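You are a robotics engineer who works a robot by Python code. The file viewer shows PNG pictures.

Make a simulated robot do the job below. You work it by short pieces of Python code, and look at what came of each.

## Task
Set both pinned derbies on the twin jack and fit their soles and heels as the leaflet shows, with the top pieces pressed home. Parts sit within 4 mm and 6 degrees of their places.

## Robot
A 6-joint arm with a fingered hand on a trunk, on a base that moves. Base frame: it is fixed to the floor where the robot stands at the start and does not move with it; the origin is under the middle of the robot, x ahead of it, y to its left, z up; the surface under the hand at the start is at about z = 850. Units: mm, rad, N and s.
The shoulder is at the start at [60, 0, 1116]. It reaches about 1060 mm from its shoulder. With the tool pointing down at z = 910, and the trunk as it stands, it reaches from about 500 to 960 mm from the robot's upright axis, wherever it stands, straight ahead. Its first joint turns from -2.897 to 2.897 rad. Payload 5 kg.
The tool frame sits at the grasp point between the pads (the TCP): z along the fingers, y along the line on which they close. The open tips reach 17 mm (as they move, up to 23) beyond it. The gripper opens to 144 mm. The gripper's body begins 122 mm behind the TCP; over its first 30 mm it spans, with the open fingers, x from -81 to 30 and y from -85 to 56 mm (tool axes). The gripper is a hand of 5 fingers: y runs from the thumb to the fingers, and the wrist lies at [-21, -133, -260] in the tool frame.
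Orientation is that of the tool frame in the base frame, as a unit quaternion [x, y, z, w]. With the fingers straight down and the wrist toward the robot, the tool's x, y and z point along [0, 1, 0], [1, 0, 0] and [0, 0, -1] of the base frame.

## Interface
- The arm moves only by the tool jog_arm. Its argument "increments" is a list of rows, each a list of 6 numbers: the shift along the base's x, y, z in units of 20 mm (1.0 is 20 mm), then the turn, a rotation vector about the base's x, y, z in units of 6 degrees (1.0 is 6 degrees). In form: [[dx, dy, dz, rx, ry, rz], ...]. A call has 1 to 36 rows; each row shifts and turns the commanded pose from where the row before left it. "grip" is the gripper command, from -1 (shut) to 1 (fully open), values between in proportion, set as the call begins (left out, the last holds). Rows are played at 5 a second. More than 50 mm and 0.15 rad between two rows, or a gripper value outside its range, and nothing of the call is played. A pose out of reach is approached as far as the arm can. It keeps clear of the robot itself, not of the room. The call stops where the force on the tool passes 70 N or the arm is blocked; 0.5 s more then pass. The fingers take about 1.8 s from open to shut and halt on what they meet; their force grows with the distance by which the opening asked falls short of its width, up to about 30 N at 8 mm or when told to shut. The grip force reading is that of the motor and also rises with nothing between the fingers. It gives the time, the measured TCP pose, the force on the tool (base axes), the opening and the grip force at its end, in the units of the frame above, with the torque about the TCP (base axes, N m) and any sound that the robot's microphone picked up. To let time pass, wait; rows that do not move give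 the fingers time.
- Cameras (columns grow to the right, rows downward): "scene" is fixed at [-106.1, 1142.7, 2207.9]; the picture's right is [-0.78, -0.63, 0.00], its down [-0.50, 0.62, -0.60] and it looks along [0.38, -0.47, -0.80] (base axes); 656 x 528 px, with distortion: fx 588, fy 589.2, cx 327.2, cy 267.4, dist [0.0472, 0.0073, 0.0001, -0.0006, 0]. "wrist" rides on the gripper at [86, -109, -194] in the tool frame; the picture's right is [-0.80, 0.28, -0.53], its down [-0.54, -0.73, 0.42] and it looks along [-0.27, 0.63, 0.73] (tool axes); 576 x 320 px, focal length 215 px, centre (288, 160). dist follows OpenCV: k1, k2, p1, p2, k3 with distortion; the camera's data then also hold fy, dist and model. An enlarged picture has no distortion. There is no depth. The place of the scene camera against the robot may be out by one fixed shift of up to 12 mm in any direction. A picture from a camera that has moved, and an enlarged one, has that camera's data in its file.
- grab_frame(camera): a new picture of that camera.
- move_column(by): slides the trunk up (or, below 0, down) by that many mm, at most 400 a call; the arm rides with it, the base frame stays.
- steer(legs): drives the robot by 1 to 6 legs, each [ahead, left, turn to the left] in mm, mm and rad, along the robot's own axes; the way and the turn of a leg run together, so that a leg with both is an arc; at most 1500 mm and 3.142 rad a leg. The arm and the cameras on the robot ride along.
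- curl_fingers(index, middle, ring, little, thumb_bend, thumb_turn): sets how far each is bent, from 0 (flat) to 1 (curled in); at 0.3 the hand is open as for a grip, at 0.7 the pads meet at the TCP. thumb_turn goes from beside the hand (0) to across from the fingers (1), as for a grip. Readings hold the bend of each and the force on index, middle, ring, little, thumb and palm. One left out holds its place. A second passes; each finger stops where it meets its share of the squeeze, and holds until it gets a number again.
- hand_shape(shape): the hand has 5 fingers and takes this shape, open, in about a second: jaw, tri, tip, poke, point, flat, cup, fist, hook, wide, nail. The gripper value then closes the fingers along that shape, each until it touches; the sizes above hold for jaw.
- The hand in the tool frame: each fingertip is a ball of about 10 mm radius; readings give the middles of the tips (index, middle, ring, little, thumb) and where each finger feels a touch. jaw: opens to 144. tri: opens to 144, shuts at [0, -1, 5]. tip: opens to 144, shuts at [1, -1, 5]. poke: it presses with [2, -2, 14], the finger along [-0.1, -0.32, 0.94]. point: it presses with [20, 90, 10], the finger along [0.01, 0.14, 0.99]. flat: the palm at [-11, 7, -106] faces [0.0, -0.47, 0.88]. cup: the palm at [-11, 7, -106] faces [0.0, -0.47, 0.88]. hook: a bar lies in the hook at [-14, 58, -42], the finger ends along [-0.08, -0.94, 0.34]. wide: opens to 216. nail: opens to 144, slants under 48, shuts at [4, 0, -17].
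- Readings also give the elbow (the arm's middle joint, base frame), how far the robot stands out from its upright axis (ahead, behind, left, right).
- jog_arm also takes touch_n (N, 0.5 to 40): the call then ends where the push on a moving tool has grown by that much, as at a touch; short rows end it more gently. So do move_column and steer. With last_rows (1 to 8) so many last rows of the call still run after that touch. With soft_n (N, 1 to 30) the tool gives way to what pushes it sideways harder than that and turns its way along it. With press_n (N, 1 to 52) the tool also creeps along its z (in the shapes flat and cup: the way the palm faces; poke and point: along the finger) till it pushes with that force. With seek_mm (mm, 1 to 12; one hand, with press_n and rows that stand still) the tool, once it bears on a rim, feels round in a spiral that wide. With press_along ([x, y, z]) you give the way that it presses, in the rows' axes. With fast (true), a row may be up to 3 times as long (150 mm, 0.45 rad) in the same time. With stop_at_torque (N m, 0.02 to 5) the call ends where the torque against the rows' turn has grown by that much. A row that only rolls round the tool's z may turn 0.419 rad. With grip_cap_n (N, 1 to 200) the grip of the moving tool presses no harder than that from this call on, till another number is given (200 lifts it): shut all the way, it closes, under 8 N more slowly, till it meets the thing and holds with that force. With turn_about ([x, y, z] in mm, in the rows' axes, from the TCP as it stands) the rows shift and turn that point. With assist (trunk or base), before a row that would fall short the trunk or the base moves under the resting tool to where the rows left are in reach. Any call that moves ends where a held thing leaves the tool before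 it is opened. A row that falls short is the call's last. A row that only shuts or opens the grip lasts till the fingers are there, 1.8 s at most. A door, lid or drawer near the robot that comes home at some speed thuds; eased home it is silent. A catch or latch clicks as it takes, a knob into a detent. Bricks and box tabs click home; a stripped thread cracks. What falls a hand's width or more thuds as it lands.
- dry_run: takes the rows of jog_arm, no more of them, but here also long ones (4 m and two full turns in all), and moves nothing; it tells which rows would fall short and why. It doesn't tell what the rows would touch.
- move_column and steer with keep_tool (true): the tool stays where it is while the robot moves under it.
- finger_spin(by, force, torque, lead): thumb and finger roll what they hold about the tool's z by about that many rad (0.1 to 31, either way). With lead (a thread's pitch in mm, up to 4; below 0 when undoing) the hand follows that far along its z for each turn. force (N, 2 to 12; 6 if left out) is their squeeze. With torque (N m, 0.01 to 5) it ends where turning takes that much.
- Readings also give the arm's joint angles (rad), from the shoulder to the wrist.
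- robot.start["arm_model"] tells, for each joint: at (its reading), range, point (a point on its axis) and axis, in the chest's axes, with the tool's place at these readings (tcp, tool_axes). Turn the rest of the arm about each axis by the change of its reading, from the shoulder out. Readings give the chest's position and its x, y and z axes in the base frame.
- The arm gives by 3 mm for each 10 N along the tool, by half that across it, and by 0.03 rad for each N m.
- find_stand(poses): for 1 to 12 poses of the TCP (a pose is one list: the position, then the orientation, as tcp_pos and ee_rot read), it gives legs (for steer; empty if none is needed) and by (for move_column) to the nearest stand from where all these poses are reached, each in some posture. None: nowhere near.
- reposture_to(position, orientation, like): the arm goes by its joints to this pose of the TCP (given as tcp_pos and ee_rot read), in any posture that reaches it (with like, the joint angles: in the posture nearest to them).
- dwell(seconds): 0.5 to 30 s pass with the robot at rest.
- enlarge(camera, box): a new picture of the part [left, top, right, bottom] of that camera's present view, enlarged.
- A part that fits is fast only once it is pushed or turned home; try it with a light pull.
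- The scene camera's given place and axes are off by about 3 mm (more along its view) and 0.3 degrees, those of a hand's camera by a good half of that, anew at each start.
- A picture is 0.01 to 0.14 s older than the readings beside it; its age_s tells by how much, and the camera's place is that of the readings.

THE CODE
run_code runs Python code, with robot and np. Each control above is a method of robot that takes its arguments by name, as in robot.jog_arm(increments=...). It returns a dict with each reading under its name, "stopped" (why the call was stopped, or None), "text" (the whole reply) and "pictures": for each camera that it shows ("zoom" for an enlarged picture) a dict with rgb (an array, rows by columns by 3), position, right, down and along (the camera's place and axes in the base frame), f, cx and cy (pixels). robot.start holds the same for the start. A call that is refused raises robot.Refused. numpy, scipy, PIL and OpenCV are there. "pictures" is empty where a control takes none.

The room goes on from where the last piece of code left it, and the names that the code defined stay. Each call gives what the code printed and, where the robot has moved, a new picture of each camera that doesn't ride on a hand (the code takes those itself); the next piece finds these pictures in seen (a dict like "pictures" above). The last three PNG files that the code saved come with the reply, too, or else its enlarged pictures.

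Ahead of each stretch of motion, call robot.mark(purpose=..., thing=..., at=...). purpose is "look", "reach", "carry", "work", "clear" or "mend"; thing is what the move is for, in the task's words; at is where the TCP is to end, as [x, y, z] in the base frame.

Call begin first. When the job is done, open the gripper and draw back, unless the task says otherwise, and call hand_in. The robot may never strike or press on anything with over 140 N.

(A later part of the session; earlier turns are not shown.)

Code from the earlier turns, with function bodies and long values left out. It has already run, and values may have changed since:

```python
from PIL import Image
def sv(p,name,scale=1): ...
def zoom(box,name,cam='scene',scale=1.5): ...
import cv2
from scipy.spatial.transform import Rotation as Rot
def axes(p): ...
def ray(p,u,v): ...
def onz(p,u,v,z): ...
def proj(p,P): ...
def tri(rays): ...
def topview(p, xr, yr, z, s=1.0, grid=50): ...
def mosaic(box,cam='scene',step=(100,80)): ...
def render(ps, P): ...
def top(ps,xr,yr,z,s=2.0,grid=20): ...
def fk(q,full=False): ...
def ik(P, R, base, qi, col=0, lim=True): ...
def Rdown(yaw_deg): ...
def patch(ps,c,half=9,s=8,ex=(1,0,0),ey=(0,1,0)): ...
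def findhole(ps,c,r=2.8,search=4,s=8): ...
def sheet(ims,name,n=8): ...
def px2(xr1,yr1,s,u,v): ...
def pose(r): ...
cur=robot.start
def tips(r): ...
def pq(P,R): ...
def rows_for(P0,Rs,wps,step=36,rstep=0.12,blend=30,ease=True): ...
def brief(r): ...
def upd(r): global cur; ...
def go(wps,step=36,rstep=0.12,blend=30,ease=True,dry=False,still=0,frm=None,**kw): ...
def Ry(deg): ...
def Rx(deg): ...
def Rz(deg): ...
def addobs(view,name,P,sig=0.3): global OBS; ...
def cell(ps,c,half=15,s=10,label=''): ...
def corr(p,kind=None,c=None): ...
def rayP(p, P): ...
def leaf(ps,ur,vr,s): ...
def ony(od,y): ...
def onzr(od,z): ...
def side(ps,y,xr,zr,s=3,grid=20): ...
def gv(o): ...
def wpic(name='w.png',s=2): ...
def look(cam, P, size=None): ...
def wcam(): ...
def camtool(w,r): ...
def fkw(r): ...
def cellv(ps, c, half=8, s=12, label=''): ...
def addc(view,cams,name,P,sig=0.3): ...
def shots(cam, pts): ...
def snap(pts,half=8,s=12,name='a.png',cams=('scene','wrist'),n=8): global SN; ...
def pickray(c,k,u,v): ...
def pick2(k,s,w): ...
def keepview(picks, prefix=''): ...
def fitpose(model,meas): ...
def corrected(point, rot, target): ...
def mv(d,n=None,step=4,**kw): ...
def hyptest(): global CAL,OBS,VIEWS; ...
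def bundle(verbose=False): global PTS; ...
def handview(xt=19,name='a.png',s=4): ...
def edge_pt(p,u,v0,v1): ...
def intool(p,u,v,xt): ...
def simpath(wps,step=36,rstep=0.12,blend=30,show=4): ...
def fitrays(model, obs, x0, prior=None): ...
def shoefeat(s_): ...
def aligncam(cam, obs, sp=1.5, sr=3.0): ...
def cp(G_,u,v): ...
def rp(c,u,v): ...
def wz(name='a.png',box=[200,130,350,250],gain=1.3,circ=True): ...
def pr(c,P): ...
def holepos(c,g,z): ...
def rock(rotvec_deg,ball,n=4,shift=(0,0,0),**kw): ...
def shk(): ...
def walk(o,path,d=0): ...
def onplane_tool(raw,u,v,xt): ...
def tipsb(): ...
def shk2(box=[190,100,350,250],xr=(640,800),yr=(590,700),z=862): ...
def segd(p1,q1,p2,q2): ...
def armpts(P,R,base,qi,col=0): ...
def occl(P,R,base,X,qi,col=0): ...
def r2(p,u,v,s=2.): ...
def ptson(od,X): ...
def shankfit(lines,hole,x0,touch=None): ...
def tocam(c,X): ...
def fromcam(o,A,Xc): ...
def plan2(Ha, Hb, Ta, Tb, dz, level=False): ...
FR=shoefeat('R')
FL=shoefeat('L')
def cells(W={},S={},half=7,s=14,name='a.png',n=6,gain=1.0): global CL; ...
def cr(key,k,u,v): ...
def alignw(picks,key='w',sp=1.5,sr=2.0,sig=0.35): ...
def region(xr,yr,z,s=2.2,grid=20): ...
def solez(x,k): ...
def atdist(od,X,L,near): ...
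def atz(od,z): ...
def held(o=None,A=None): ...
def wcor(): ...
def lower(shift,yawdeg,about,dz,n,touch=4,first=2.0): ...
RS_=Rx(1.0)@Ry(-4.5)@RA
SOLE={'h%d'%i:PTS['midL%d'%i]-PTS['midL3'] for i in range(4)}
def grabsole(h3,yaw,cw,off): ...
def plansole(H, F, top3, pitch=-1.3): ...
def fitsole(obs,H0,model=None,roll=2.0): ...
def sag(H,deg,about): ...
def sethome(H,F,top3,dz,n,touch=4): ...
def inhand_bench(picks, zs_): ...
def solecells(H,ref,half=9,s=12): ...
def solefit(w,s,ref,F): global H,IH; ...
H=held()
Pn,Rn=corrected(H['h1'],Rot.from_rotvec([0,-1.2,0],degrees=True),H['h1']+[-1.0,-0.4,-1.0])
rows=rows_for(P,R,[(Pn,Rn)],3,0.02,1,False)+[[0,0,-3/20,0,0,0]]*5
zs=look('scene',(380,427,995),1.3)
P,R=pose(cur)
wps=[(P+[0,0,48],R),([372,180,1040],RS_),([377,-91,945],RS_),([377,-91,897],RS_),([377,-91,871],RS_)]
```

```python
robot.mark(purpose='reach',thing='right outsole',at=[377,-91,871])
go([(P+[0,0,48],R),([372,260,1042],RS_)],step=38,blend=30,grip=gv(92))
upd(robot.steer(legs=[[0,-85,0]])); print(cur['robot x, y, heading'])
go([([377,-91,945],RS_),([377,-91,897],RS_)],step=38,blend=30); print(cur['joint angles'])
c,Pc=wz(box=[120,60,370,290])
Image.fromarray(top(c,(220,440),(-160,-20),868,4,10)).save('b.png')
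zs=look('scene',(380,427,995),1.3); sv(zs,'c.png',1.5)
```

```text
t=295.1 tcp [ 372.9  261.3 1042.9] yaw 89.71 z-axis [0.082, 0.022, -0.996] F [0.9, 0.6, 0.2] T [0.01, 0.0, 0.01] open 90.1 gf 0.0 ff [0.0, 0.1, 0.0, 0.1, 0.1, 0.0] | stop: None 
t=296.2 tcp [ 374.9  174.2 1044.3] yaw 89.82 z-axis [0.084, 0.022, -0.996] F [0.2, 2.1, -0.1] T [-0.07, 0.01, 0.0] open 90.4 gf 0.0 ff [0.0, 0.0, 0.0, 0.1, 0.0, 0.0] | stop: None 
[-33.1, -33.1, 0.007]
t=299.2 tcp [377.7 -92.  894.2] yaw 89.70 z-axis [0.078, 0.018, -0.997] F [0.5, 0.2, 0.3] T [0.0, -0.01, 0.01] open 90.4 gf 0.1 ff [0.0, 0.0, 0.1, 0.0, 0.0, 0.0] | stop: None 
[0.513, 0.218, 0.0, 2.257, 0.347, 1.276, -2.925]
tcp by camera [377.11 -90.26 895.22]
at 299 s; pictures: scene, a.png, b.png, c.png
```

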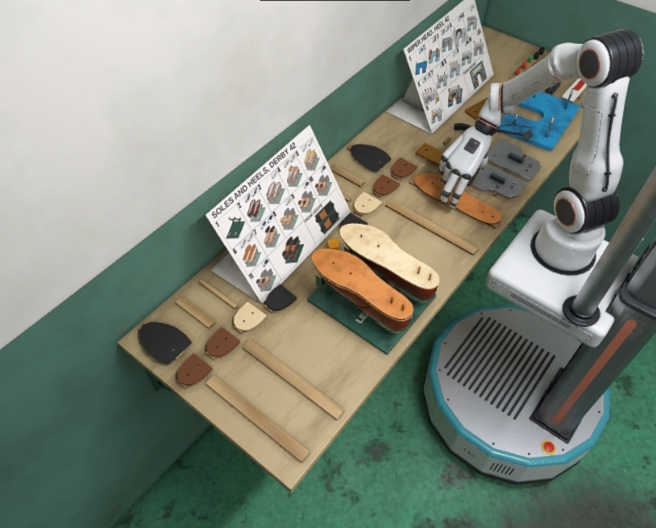

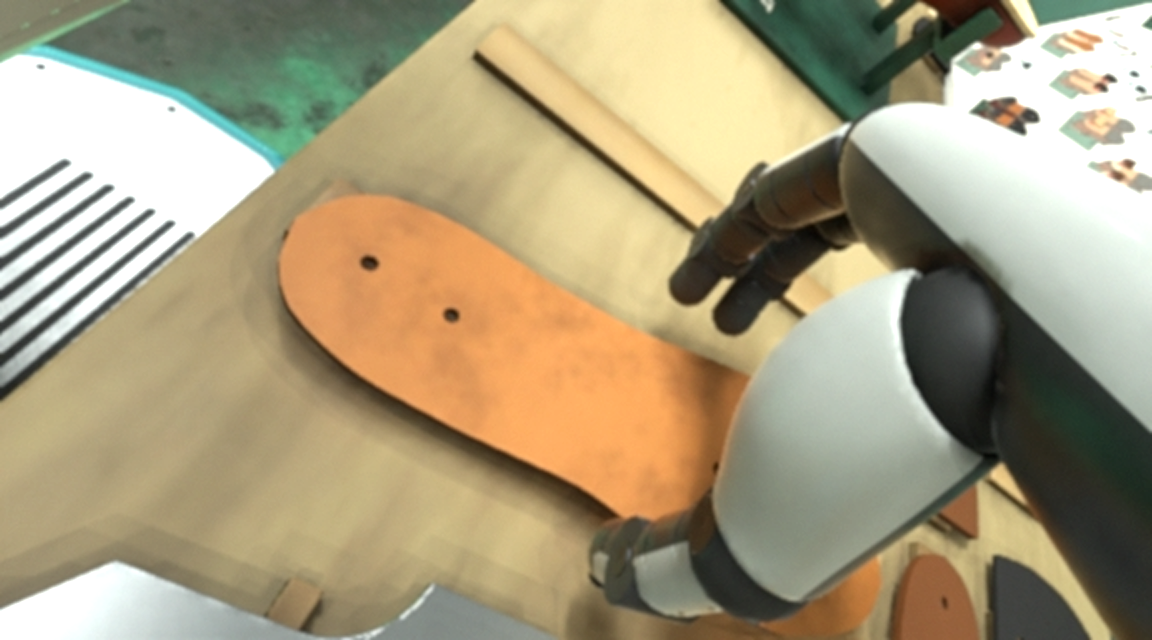

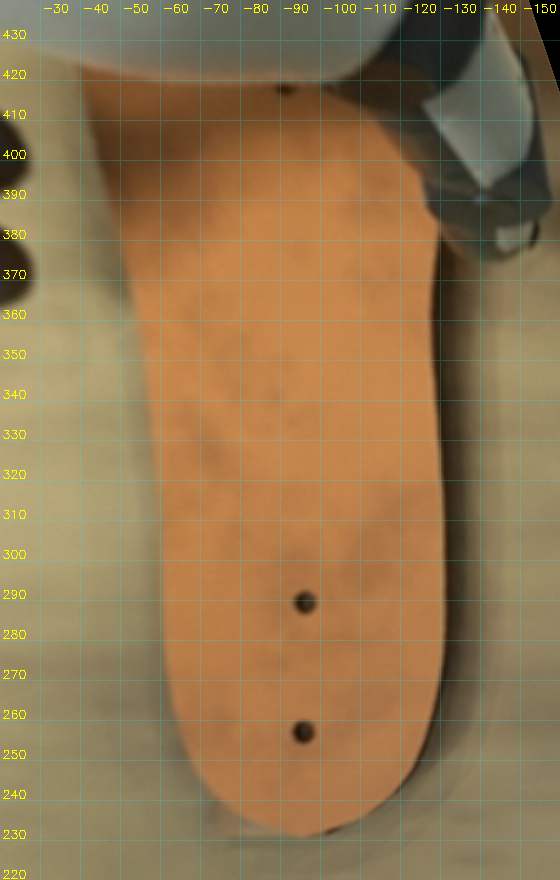

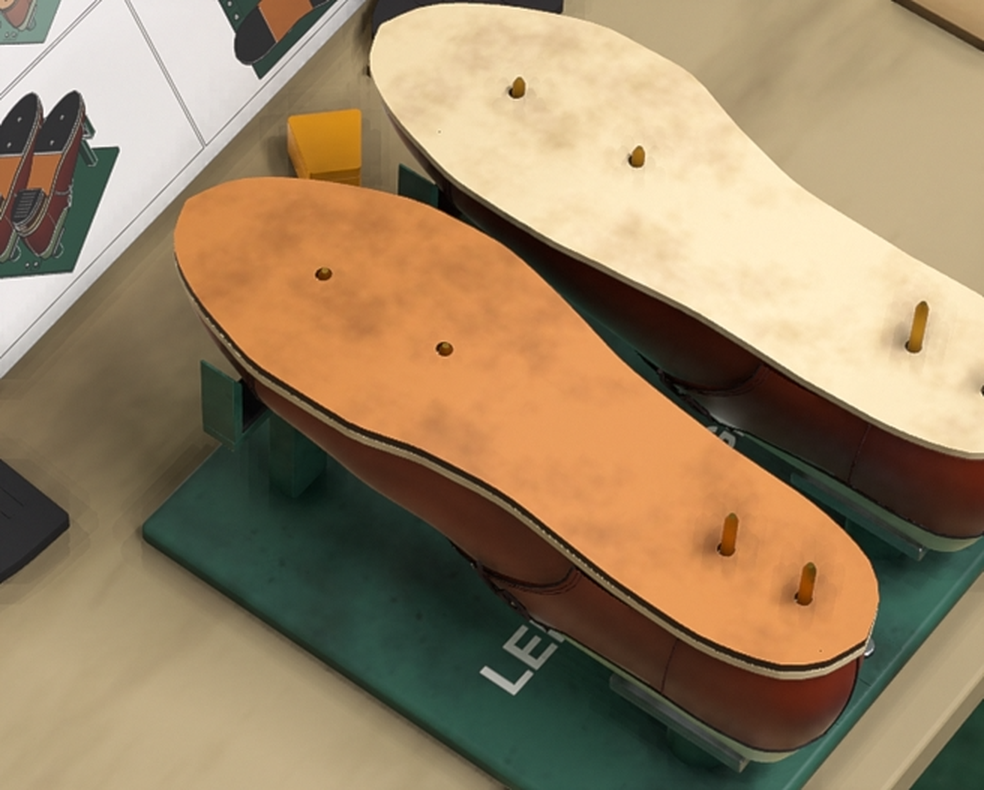

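```python
P,R=pose(cur)
go([(P+[0,0,-23.2],RS_)],step=10); 
upd(robot.jog_arm(increments=[[0]*6,[0]*6],grip=-1,grip_cap_n=24)); tipsb(); print(cur['fingertips'])
K='outR'
cells(W={'h3':PTS[K+'3'],'h2':PTS[K+'2'],'toe':PTS[K+'3']+SOLE['toe']},S={'h3':PTS[K+'3'],'h2':PTS[K+'2'],'toe':PTS[K+'3']+SOLE['toe']},n=6)
```

```text
t=300.5 tcp [376.7 -90.4 873.7] yaw 90.27 z-axis [0.076, 0.02, -0.997] F [-0.4, 0.9, 0.3] T [-0.02, 0.0, 0.0] open 90.4 gf 0.0 ff [0.0, 0.1, 0.1, 0.1, 0.0, 0.0] | stop: None 
t=302.0 tcp [376.6 -90.7 873.4] yaw 90.27 z-axis [0.076, 0.02, -0.997] F [-0.6, -0.3, 0.0] T [0.01, 0.03, -0.03] open 71.4 gf 24.0 ff [9.7, 10.4, 0.1, 0.1, 20.0, 0.1] | stop: None 
bend [0.51, 0.49, 0.97, 0.99, 0.5, 1.0] tips [[364.7, -47.6, 868.3], [388.7, -42.5, 870.4], [376.7, -138.2, 868.6]] touch [('i', [364.3, -54.0, 868.8], [12.5, 36.7, 4.4]), ('m', [389.1, -49.6, 870.4], [-12.4, 41.0, 4.8]), ('t', [378.4, -130.6, 868.7], [-1.3, -40.0, 4.0])]
[[12.1, 43.0, 5.0], [-12.0, 48.1, 4.9], [-34.8, -10.1, -83.2], [-51.4, -10.8, -93.8], [0.4, -47.6, 3.8]]
at 302 s; pictures: scene, a.png
```

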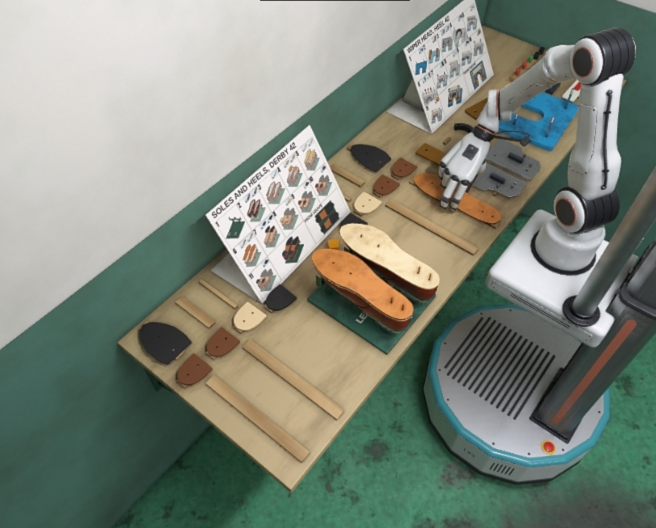

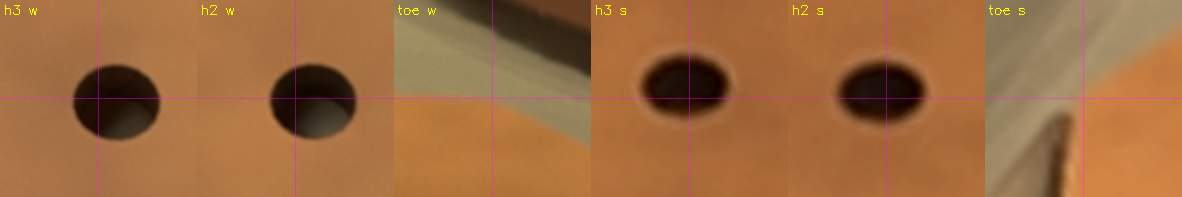

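```python
H=inhand_bench({'h3':(117,102),'toe':(495,100)},{'h3':PTS['outR3'][2]+0.5,'toe':PTS['outR3'][2]-0.9})
P,R=pose(cur); H=sag(H,1.0,P-[0,0,4]); cw=CL['cam']['w'][0]; IH={k:tocam(cw,v) for k,v in H.items()}
Pn,Rn=plansole(H,FR,1023); print(Pn)
robot.mark(purpose='carry',thing='right outsole',at=[float(x) for x in Pn-[0,0,34]])
go([(P+[0,0,50],R),([368,140,1045],Rn),(Pn+[0,-45,20],Rn),(Pn,Rn)],step=34,blend=30); tipsb()
H=held(); print(H)
solecells(H,{'Lt3':FL['t3'],'Lt2':FL['t2']})
```

```text
{'h3': array([258.75, -94.92, 865.12]), 'toe': array([538.25, -95.07, 863.72])} -0.03149499823730993
yaw 0.34 pitch -2.28 shift [-14.96 402.44 159.88]
[ 361.45  311.83 1033.91]
t=305.8 tcp [ 360.3  311.8 1034.3] yaw 90.62 z-axis [0.112, 0.017, -0.994] F [-0.1, -0.4, -1.2] T [0.03, 0.02, -0.01] open 69.8 gf 24.2 ff [10.8, 11.4, 0.1, 0.0, 22.1, 0.0] | stop: None 
bend [0.52, 0.49, 1.0, 1.0, 0.51, 1.0] tips [[347.2, 354.1, 1027.4], [372.7, 358.5, 1030.6], [360.8, 264.3, 1029.7]] touch [('i', [348.4, 347.3, 1027.1], [12.3, 35.5, 6.4]), ('m', [374.2, 351.3, 1030.4], [-13.7, 39.3, 6.1]), ('t', [362.2, 271.6, 1028.7], [-0.9, -40.3, 5.1])]
{'h0': array([ 456.7 ,  308.45, 1037.19]), 'h1': array([ 400.61,  308.1 , 1038.51]), 'h2': array([ 274.43,  306.98, 1026.18]), 'h3': array([ 241.39,  306.74, 1026.25]), 'toe': array([ 522.52,  308.94, 1029.81])}
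at 306 s; pictures: scene, a.png
```

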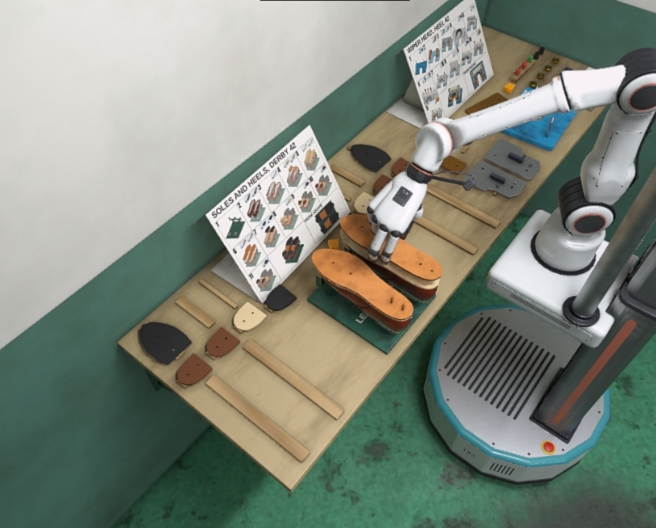

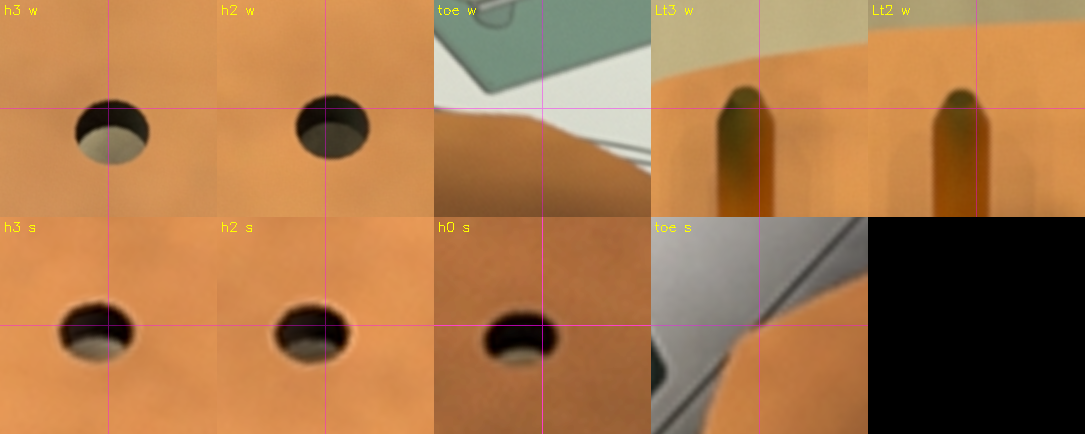

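```python
solefit({'h3':(112,132),'h2':(332,127),'toe':(530,116)},{'h3':(97,332),'h2':(313,333),'h0':(521,338),'toe':(738,338)},{'Lt3':(746,93),'Lt2':(961,96)},FR)
sethome(H,FR,1020,19,6); tipsb()
H=held(); print(H); solecells(H,{'Lt3':FL['t3'],'Lt2':FL['t2']})
```

```text
align [ 1.08 -0.76 -0.75 -0.15 -0.11 -0.1 ] res [0.1  0.07]
pose [ 243.07  305.24 1022.71   -0.65   -1.22    0.95] sd [0.15 0.21 0.32 1.77 0.14 0.11] res [0.13, 0.05, 0.35, 0.07, 0.03, 0.24, 0.08]
0 [-1.12  0.84 29.88]
1 [-1.15  0.36 29.96]
2 [-0.58 -1.41  9.97]
3 [-0.54 -1.69  9.8 ]
yaw -0.68 pitch -0.06 shift [ 0.85  0.47 -2.6 ]
t=308.4 tcp [ 361.6  311.  1010.9] yaw 89.82 z-axis [0.116, 0.016, -0.993] F [-0.3, -0.2, -0.9] T [0.01, 0.02, 0.02] open 69.7 gf 23.7 ff [11.1, 11.4, 0.0, 0.1, 22.3, 0.0] | stop: None 
bend [0.52, 0.5, 1.0, 1.0, 0.51, 1.0] tips [[349.1, 353.5, 1004.0], [374.8, 358.2, 1008.0], [361.1, 263.2, 1006.0]] touch [('i', [350.8, 345.9, 1004.2], [11.7, 34.8, 6.0]), ('m', [376.3, 350.9, 1008.1], [-14.1, 39.9, 5.1]), ('t', [362.7, 270.0, 1005.3], [-0.7, -41.1, 5.0])]
{'h0': array([ 458.98,  307.01, 1012.62]), 'h1': array([ 402.88,  307.02, 1013.4 ]), 'h2': array([276.83, 306.6 , 999.86]), 'h3': array([243.78, 306.57, 999.61]), 'toe': array([ 524.87,  307.03, 1005.88])}
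at 308 s; pictures: scene, a.png
```

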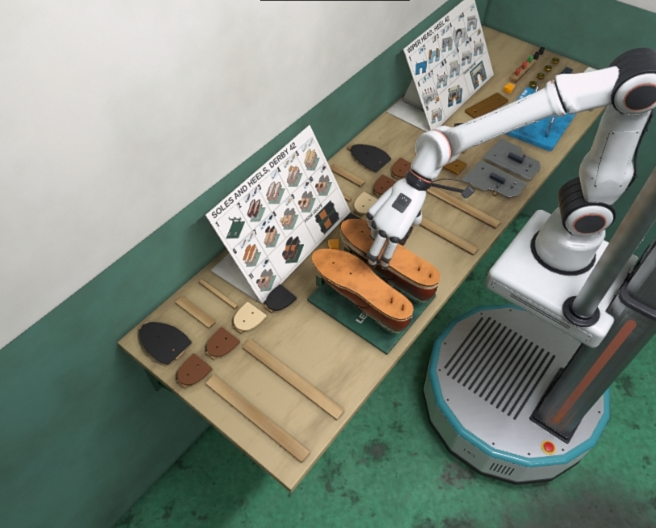

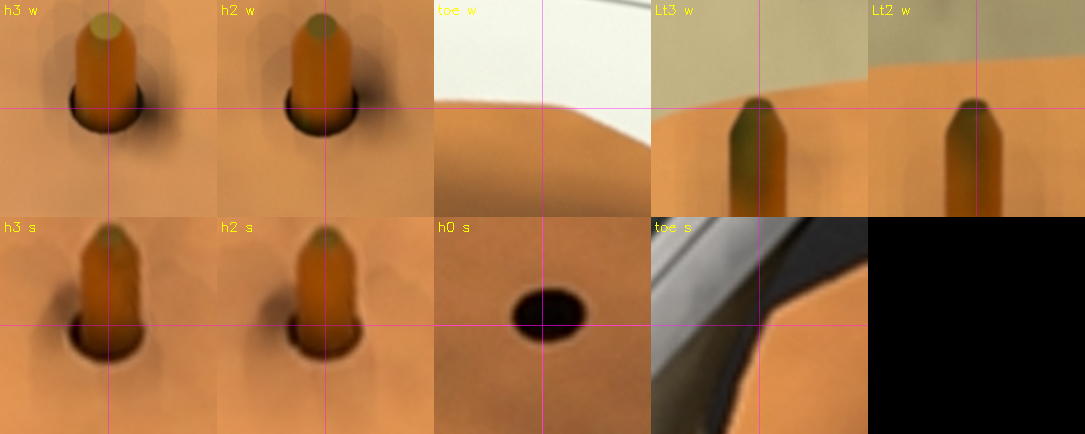

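```python
lower((0.1,0.15),0.5,[260,307,1000],16,5,touch=6,first=1); tipsb()
zs=look('scene',(380,307,995),1.3); sv(zs,'a.png',1.5)
```

```text
t=310.4 tcp [ 361.8  311.9 1000.7] yaw 90.28 z-axis [0.116, 0.016, -0.993] F [-2.1, -0.2, 0.9] T [0.01, 0.01, 0.01] open 68.6 gf 24.6 ff [10.7, 11.7, 0.1, 0.0, 22.1, 0.0] | stop: stopped in row 6: the force on the tool changed by as much as was asked; the commanded pose now lies on the row's line, as far along as the tool got 
bend [0.52, 0.5, 1.0, 1.0, 0.51, 1.0] tips [[349.0, 354.3, 993.8], [374.7, 358.8, 996.5], [361.7, 264.1, 995.8]] touch [('i', [351.0, 347.8, 993.7], [11.4, 35.8, 6.3]), ('m', [375.3, 352.1, 997.4], [-13.1, 40.1, 5.5]), ('t', [363.4, 271.1, 995.9], [-0.9, -40.9, 4.3])]
at 310 s; pictures: scene, a.png
```

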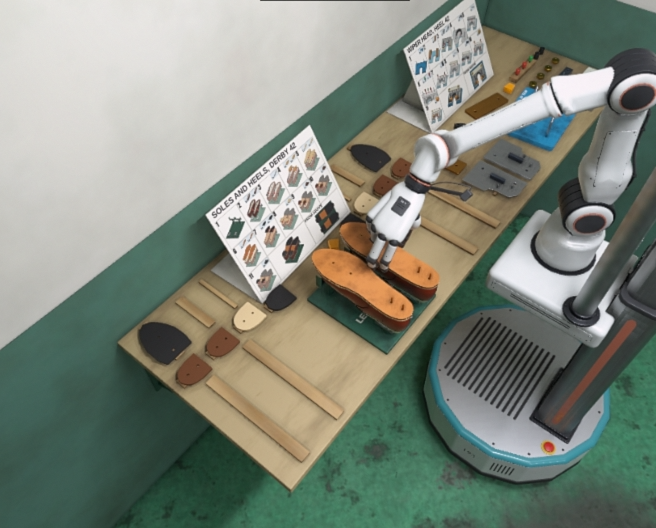

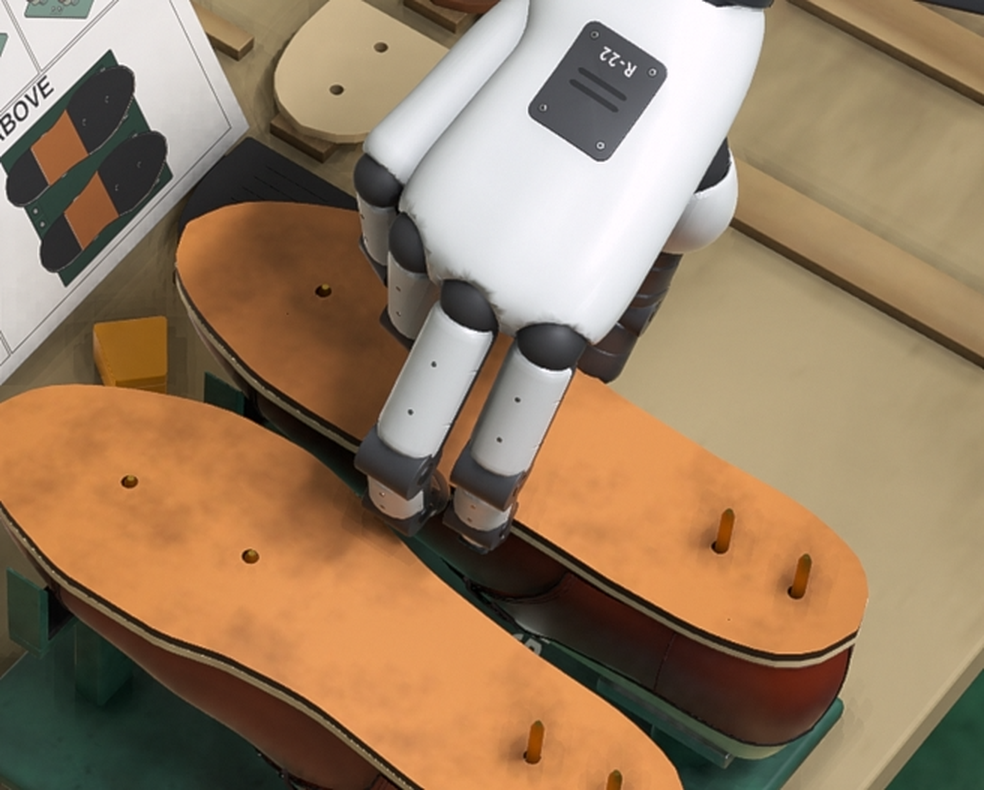

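```python
robot.mark(purpose='clear',thing='right outsole',at=[362,312,1045])
upd(robot.jog_arm(increments=[[0]*6,[0]*6],grip=gv(79)))
P,R=pose(cur)
RHB=Rx(-0.6)@Rdown(-85)
wps=[(P+[0,0,45],R),([480,170,1050],Rdown(30)),([590,-20,1000],Rdown(-55)),([655,-77,935],RHB),([663,-79,897],RHB)]
simpath(wps,step=38,rstep=0.14,show=3)
robot.mark(purpose='reach',thing='right half sole',at=[664,-79,869])
```

```text
t=311.9 tcp [ 362.2  311.8 1000.2] yaw 90.28 z-axis [0.116, 0.014, -0.993] F [-0.3, -0.2, 0.1] T [0.01, -0.01, 0.01] open 79.7 gf 0.0 ff [0.0, 0.0, 0.1, 0.0, 0.3, 0.1] | stop: None 
0 [ 362.2   311.8  1018.51] [-0.57 -0.04  0.    2.2   0.62  0.8  -1.83] 0.0
3 [ 396.35  270.69 1046.59] [-0.48 -0.13  0.    2.21  0.53  0.73 -1.5 ] 0.0
6 [ 441.46  216.39 1048.43] [-0.39 -0.16  0.    2.24  0.4   0.59 -1.04] 0.0
9 [ 484.02  162.5  1047.65] [-0.32 -0.14  0.    2.22  0.06  0.5  -0.41] 0.0
12 [ 514.39  110.6  1034.37] [-0.31 -0.11  0.    2.22 -0.51  0.5   0.43] 0.0
15 [ 544.41   58.75 1020.72] [-0.29 -0.01  0.    2.15 -0.9   0.67  1.  ] 0.0
18 [ 574.42    6.91 1007.08] [-0.26  0.13  0.    2.02 -1.05  0.92  1.3 ] 0.0
21 [614.16 -41.19 975.84] [-0.2   0.36  0.    1.8  -1.1   1.16  1.5 ] 0.0
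24 [659.23 -78.06 914.9 ] [-0.14  0.65  0.    1.53 -1.11  1.35  1.63] 0.0
25 [663. -79. 897.] [-0.14  0.68  0.    1.52 -1.11  1.32  1.66] 0.0
max joint step 0.28841016505479256
at 312 s; pictures: scene
```

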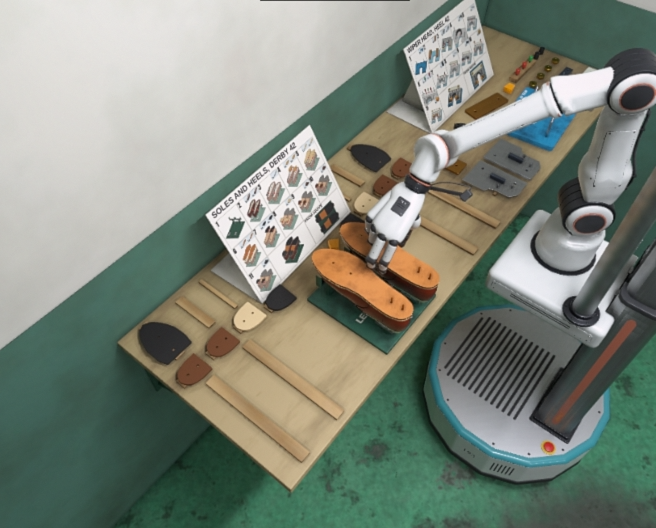

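```python
go([(P+[0,0,32],R)],step=22)
go([(P+[8,-10,50],R)]+wps[1:],step=38,rstep=0.14,grip=gv(106)); print(cur['stands out'],cur['fingertips'])
c,Pc=wz(box=[120,60,370,290],gain=1.8)
im=top(c,(625,800),(-160,0),864,5,10); Image.fromarray(np.clip(im*2.0,0,255).astype(np.uint8)).save('b.png')
zs=look('scene',(380,367,995),1.5); sv(zs,'c.png',1.5)
```

```text
t=312.9 tcp [ 361.5  312.9 1031.2] yaw 90.28 z-axis [0.116, 0.016, -0.993] F [0.0, -0.1, 1.0] T [0.01, 0.0, 0.0] open 79.7 gf 0.2 ff [0.0, 0.1, 0.0, 0.0, 0.1, 0.1] | stop: None 
t=318.5 tcp [664.  -80.8 897.6] yaw -85.07 z-axis [-0.002, -0.01, -1.0] F [-0.2, 0.7, 0.7] T [0.0, -0.03, -0.02] open 106.6 gf 0.0 ff [0.0, 0.0, 0.1, 0.0, 0.0, 0.0] | stop: None 
[789.0, 319.0, 319.0, 319.0] [[12.5, 63.2, 5.8], [-12.0, 62.7, 6.3], [-35.0, -9.9, -77.8], [-51.3, -12.0, -87.8], [-0.1, -65.6, 4.3]]
tcp by camera [663.73 -78.66 897.89]
at 318 s; pictures: scene, a.png, b.png, c.png
```

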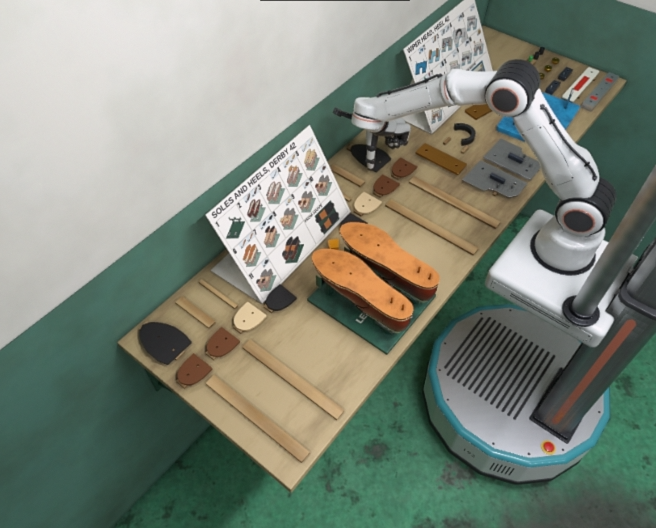

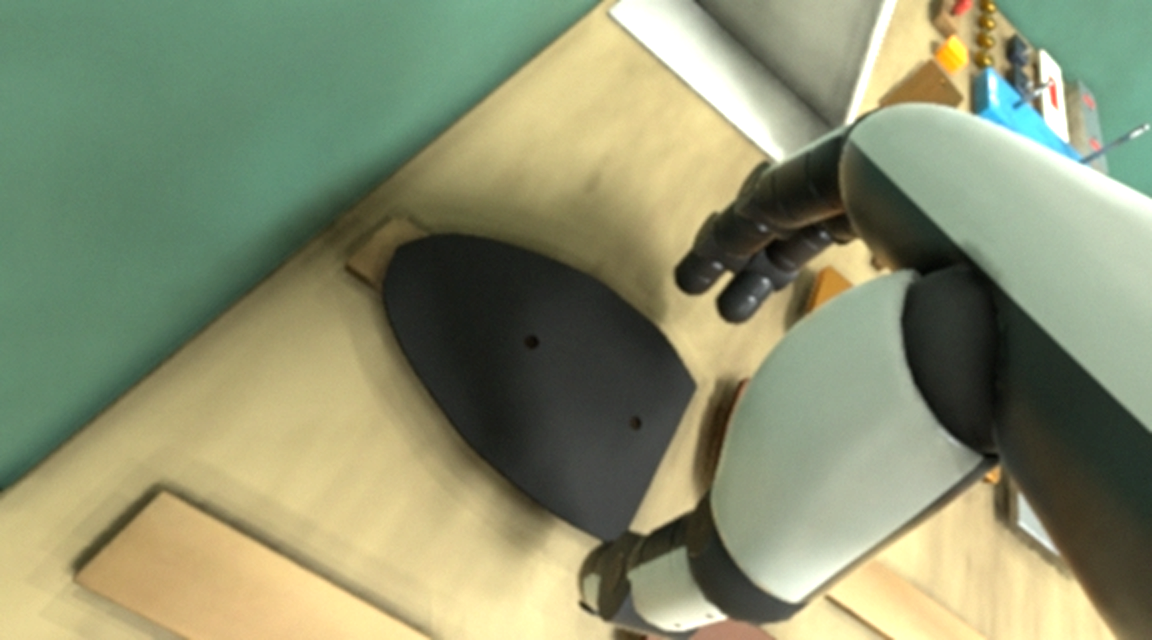

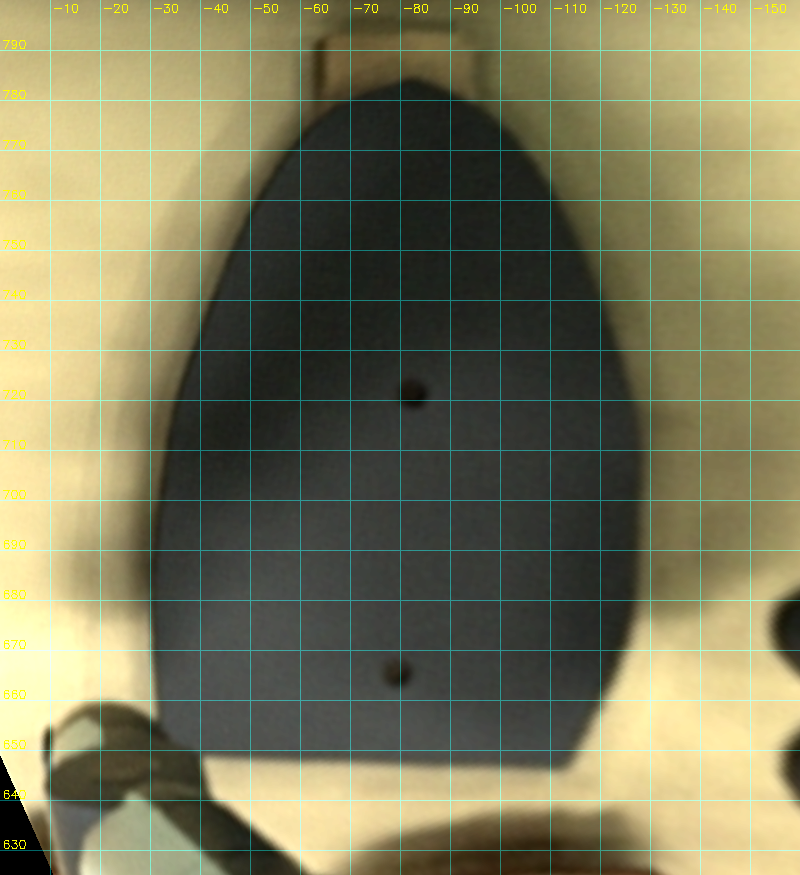

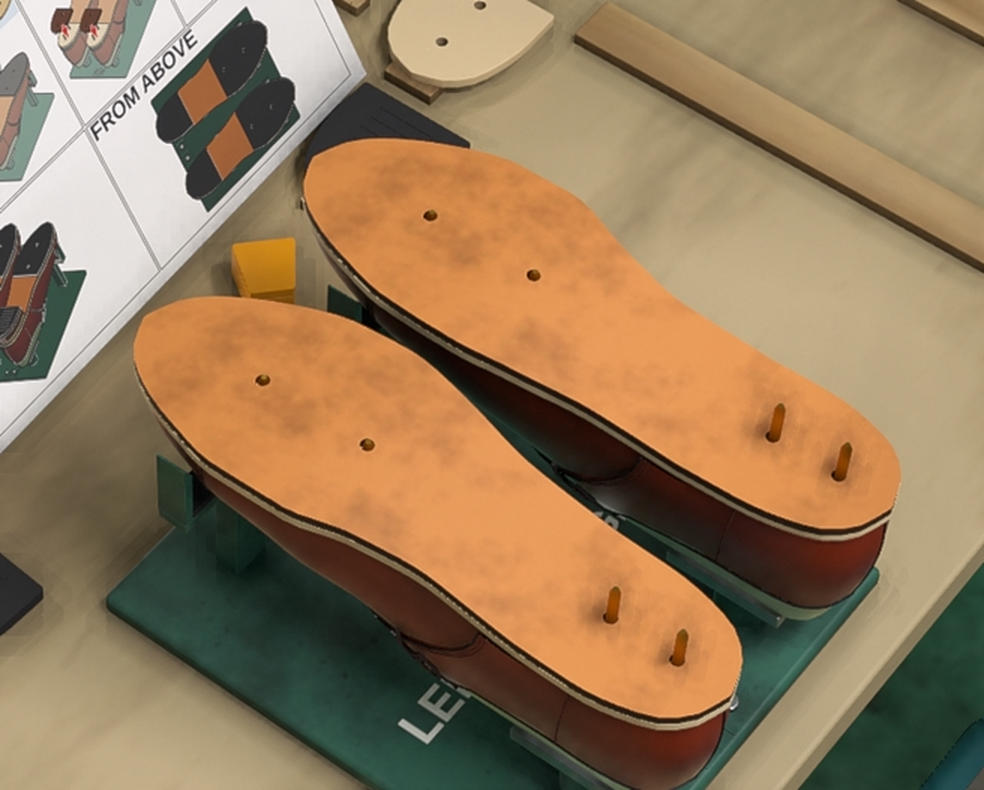

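```python
P,R=pose(cur)
RHB=Rx(-0.6)@Rdown(-77)
go([(P+[7.3,-1.2,-22],RHB)],step=8,rstep=0.05,grip=gv(116),still=1)
mv([0,0,-9],n=5,touch_n=3); tipsb()
upd(robot.jog_arm(increments=[[0,0,0.3/20,0,0,0],[0]*6],grip=-1,grip_cap_n=16)); tipsb(); print(cur['fingertips'])
c,Pc=wz(box=[170,100,370,290],gain=1.8)
im=top(c,(640,745),(-110,-50),864.5,10,5); Image.fromarray(np.clip(im*2.5,0,255).astype(np.uint8)).save('b.png')
```

```text
t=319.8 tcp [670.4 -81.3 875.8] yaw -76.67 z-axis [-0.002, -0.018, -1.0] F [0.8, 0.7, -0.7] T [0.01, -0.03, -0.03] open 117.2 gf 0.1 ff [0.0, 0.1, 0.0, 0.0, 0.1, 0.0] | stop: None 
t=321.1 tcp [671.8 -81.6 867. ] yaw -76.78 z-axis [-0.002, -0.018, -1.0] F [0.2, 0.1, -0.8] T [-0.01, 0.0, 0.04] open 117.2 gf 0.0 ff [0.0, 0.0, 0.1, 0.0, 0.0, 0.0] | stop: None 
bend [0.38, 0.38, 0.95, 0.96, 0.37, 0.98] tips [[698.9, -145.2, 862.4], [675.9, -151.0, 861.9], [654.7, -12.9, 862.3]] touch []
t=322.8 tcp [671.8 -81.6 866.9] yaw -76.78 z-axis [-0.002, -0.018, -1.0] F [-0.6, 0.3, 0.7] T [0.02, -0.05, -0.01] open 93.3 gf 15.6 ff [1.4, 2.3, 0.0, 0.1, 4.5, 0.0] | stop: None 
bend [0.44, 0.48, 0.95, 0.97, 0.42, 0.99] tips [[696.3, -134.7, 861.4], [671.1, -132.7, 861.9], [657.1, -22.6, 860.7]] touch [('i', [696.6, -126.3, 862.9], [14.0, 49.1, 4.8]), ('m', [671.6, -124.5, 862.8], [-10.0, 41.6, 4.9]), ('t', [660.0, -28.4, 860.2], [0.7, -54.6, 5.7])]
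[[11.8, 57.2, 6.4], [-12.3, 49.5, 5.9], [-35.0, -10.2, -78.8], [-51.0, -12.0, -88.9], [-0.8, -60.9, 5.1]]
tcp by camera [670.59 -79.88 867.24]
at 323 s; pictures: scene, a.png, b.png
```

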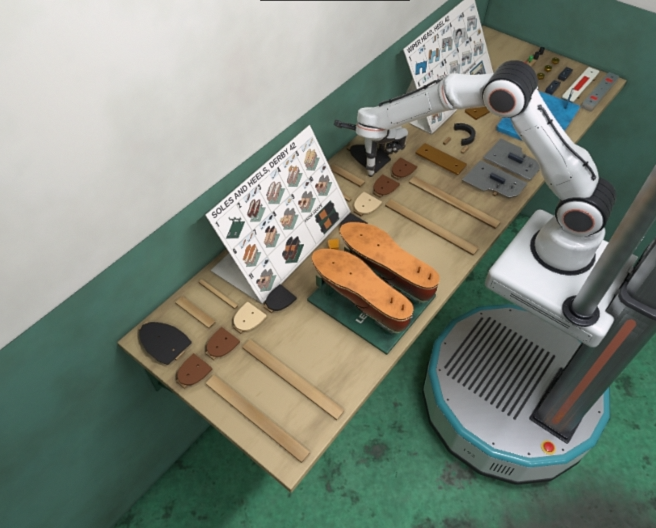

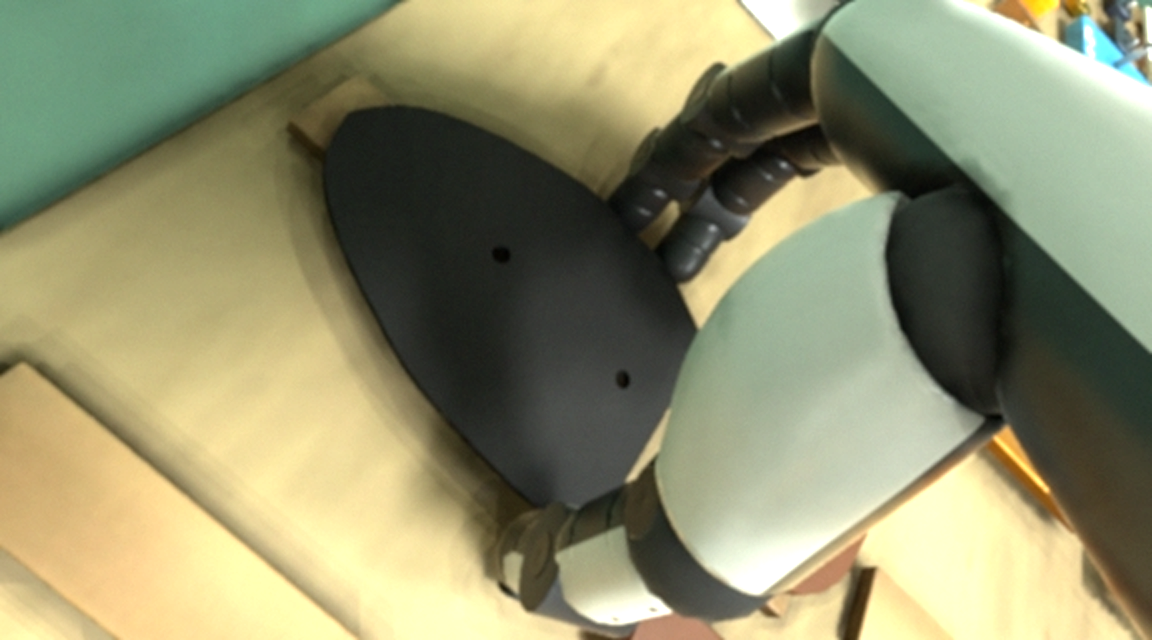

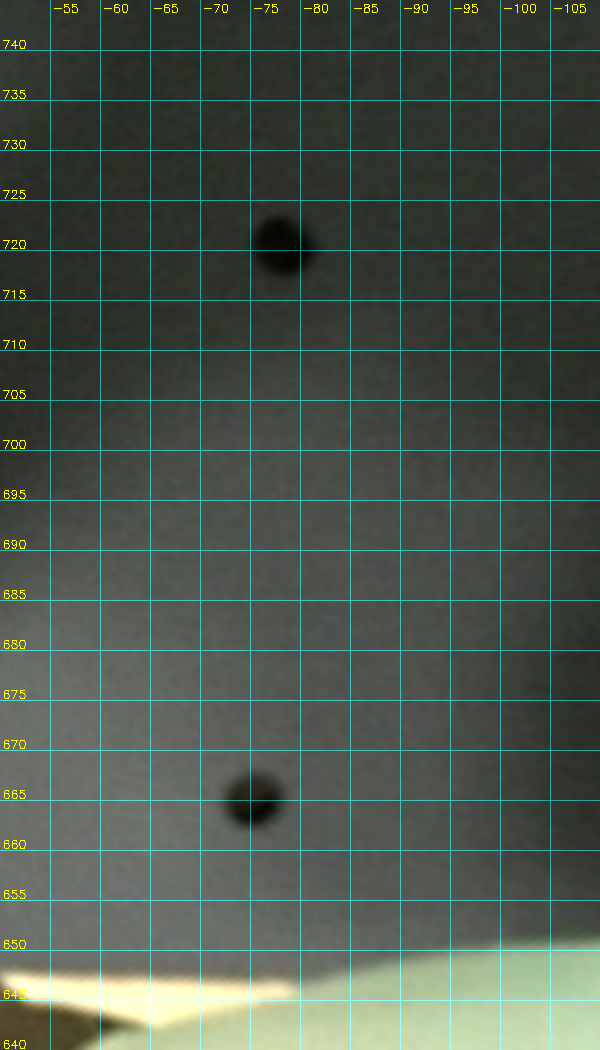

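```python
upd(robot.jog_arm(increments=[[0]*6,[0]*6])); tipsb(); print(cur['fingertips'])
def dark(name,c,xr,yr,z,g=2.5):
    im=top(c,xr,yr,z,10,5); Image.fromarray(np.clip(im*g,0,255).astype(np.uint8)).save(name)
cells(W={'h0':np.array([720.4,-78.3,864]),'h1':np.array([665,-75.3,864])},S={'h0':np.array([720.4,-78.3,864]),'h1':np.array([665,-75.3,864])},gain=1.0)
```

```text
t=324.4 tcp [671.5 -81.3 867. ] yaw -76.79 z-axis [-0.0, -0.014, -1.0] F [0.9, -1.1, 2.0] T [0.13, 0.03, -0.04] open 85.3 gf 16.1 ff [7.7, 7.4, 0.1, 0.0, 17.9, 0.0] | stop: None 
bend [0.45, 0.5, 1.0, 1.0, 0.45, 0.99] tips [[697.1, -130.5, 861.2], [669.1, -129.3, 861.9], [657.2, -26.3, 861.6]] touch [('i', [694.8, -124.1, 862.6], [12.9, 46.9, 5.0]), ('m', [670.8, -121.2, 862.8], [-9.8, 38.6, 4.8]), ('t', [661.5, -31.2, 860.7], [1.7, -51.2, 5.6])]
[[13.7, 53.7, 6.5], [-13.3, 46.1, 5.8], [-36.1, -7.0, -92.2], [-51.8, -8.5, -99.2], [-1.3, -56.9, 4.6]]
at 324 s; pictures: scene, a.png
```

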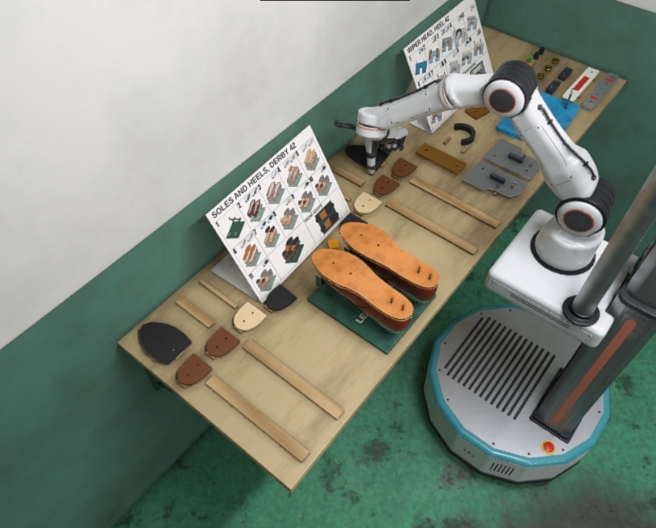

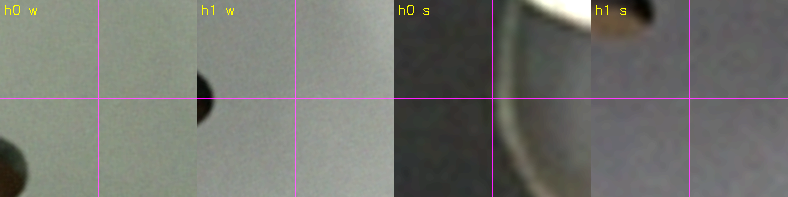

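```python
c,Pc=wz(box=[170,100,370,290],gain=1.8)
im=top(c,(625,810),(-150,-10),864,5,10); Image.fromarray(np.clip(im*2.0,0,255).astype(np.uint8)).save('b.png')
zs=look('scene',(690,-75,865),0.7); im=np.clip(cv2.resize(zs['rgb'],None,fx=1.6,fy=1.6,interpolation=cv2.INTER_CUBIC)*1.5,0,255).astype(np.uint8); Image.fromarray(im).save('c.png')
```

```text
tcp by camera [670.79 -79.78 868.61]
at 324 s; pictures: a.png, b.png, c.png
```

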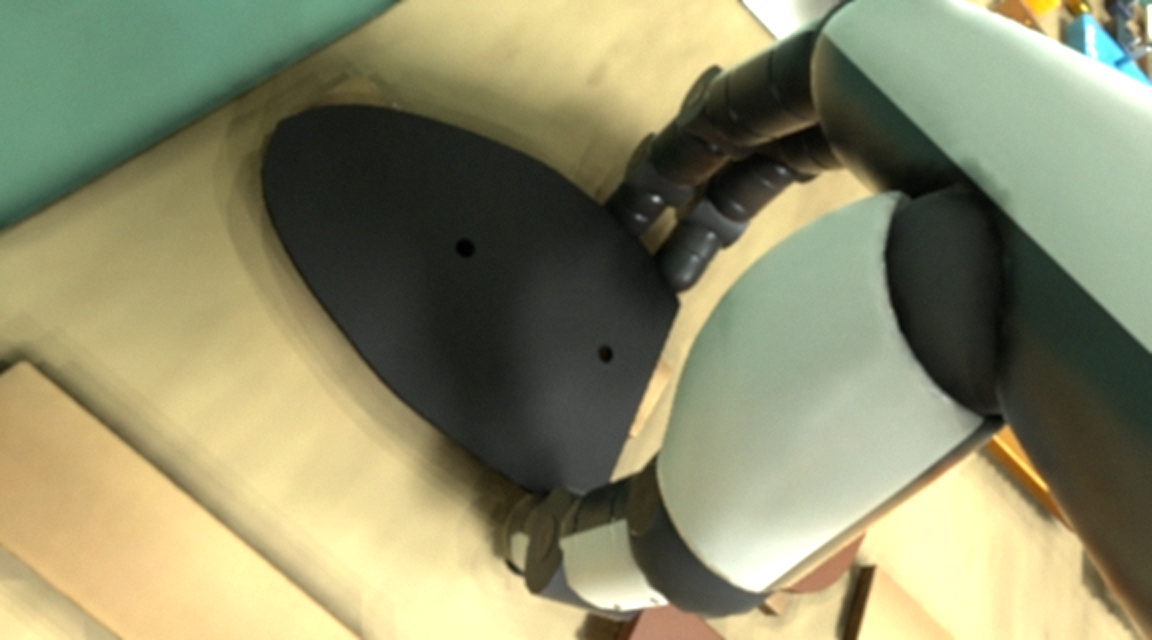

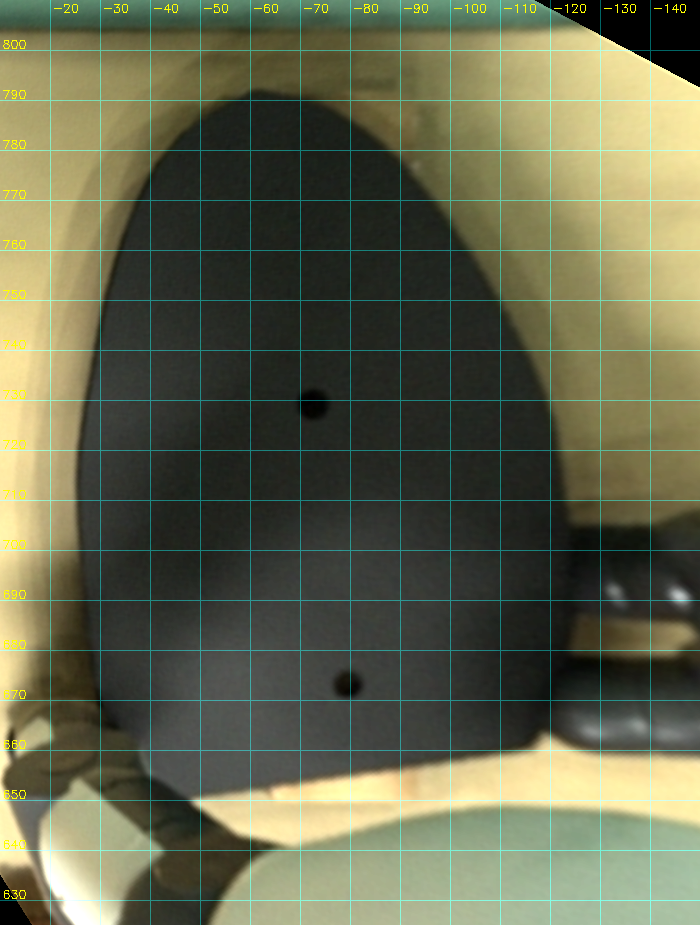

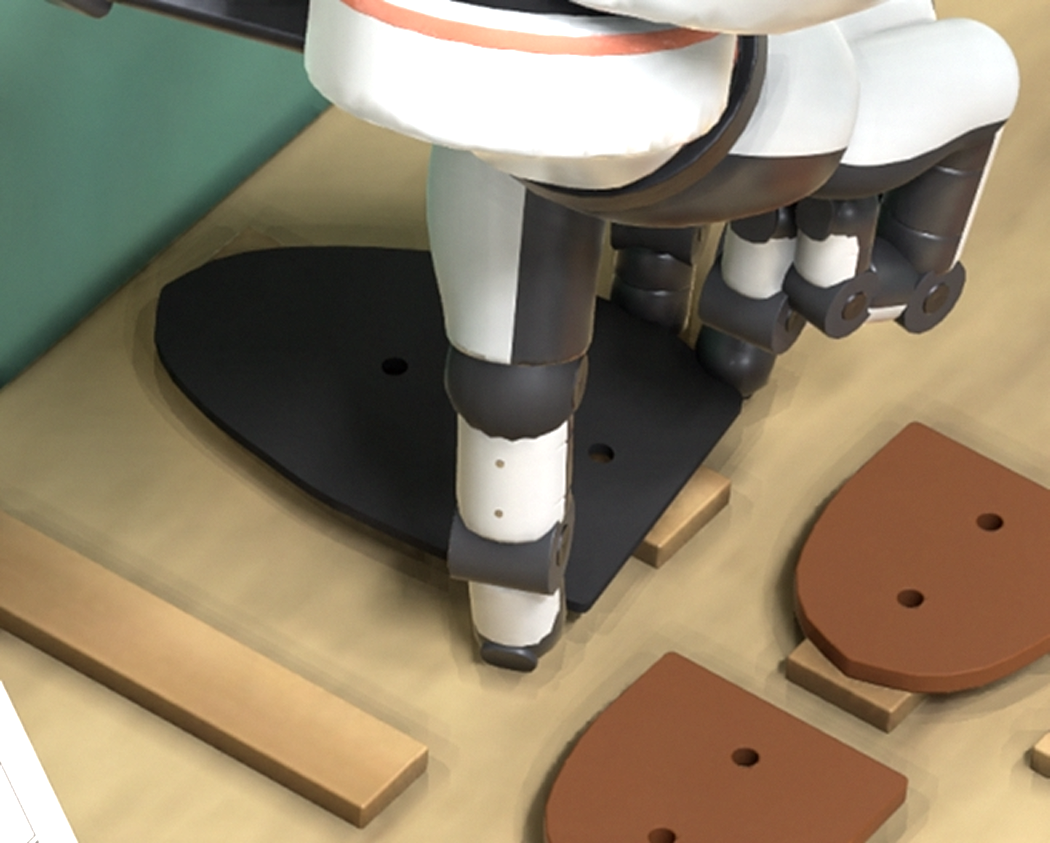

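```python
robot.mark(purpose='mend',thing='right half sole',at=[695,-76,867])
upd(robot.jog_arm(increments=[[0]*6,[0]*6],grip=gv(118)))
c,Pc=wz(box=[170,100,370,290],gain=1.8)
im=top(c,(625,810),(-150,-10),864,5,10); Image.fromarray(np.clip(im*2.0,0,255).astype(np.uint8)).save('b.png')
```

```text
t=326.3 tcp [671.7 -80.7 866.7] yaw -76.79 z-axis [-0.0, -0.014, -1.0] F [0.2, -0.3, -1.0] T [-0.01, 0.02, 0.03] open 119.3 gf 0.0 ff [0.1, 0.0, 0.2, 0.1, 0.0, 0.1] | stop: None 
tcp by camera [670.69 -80.08 868.51]
at 326 s; pictures: scene, a.png, b.png
```

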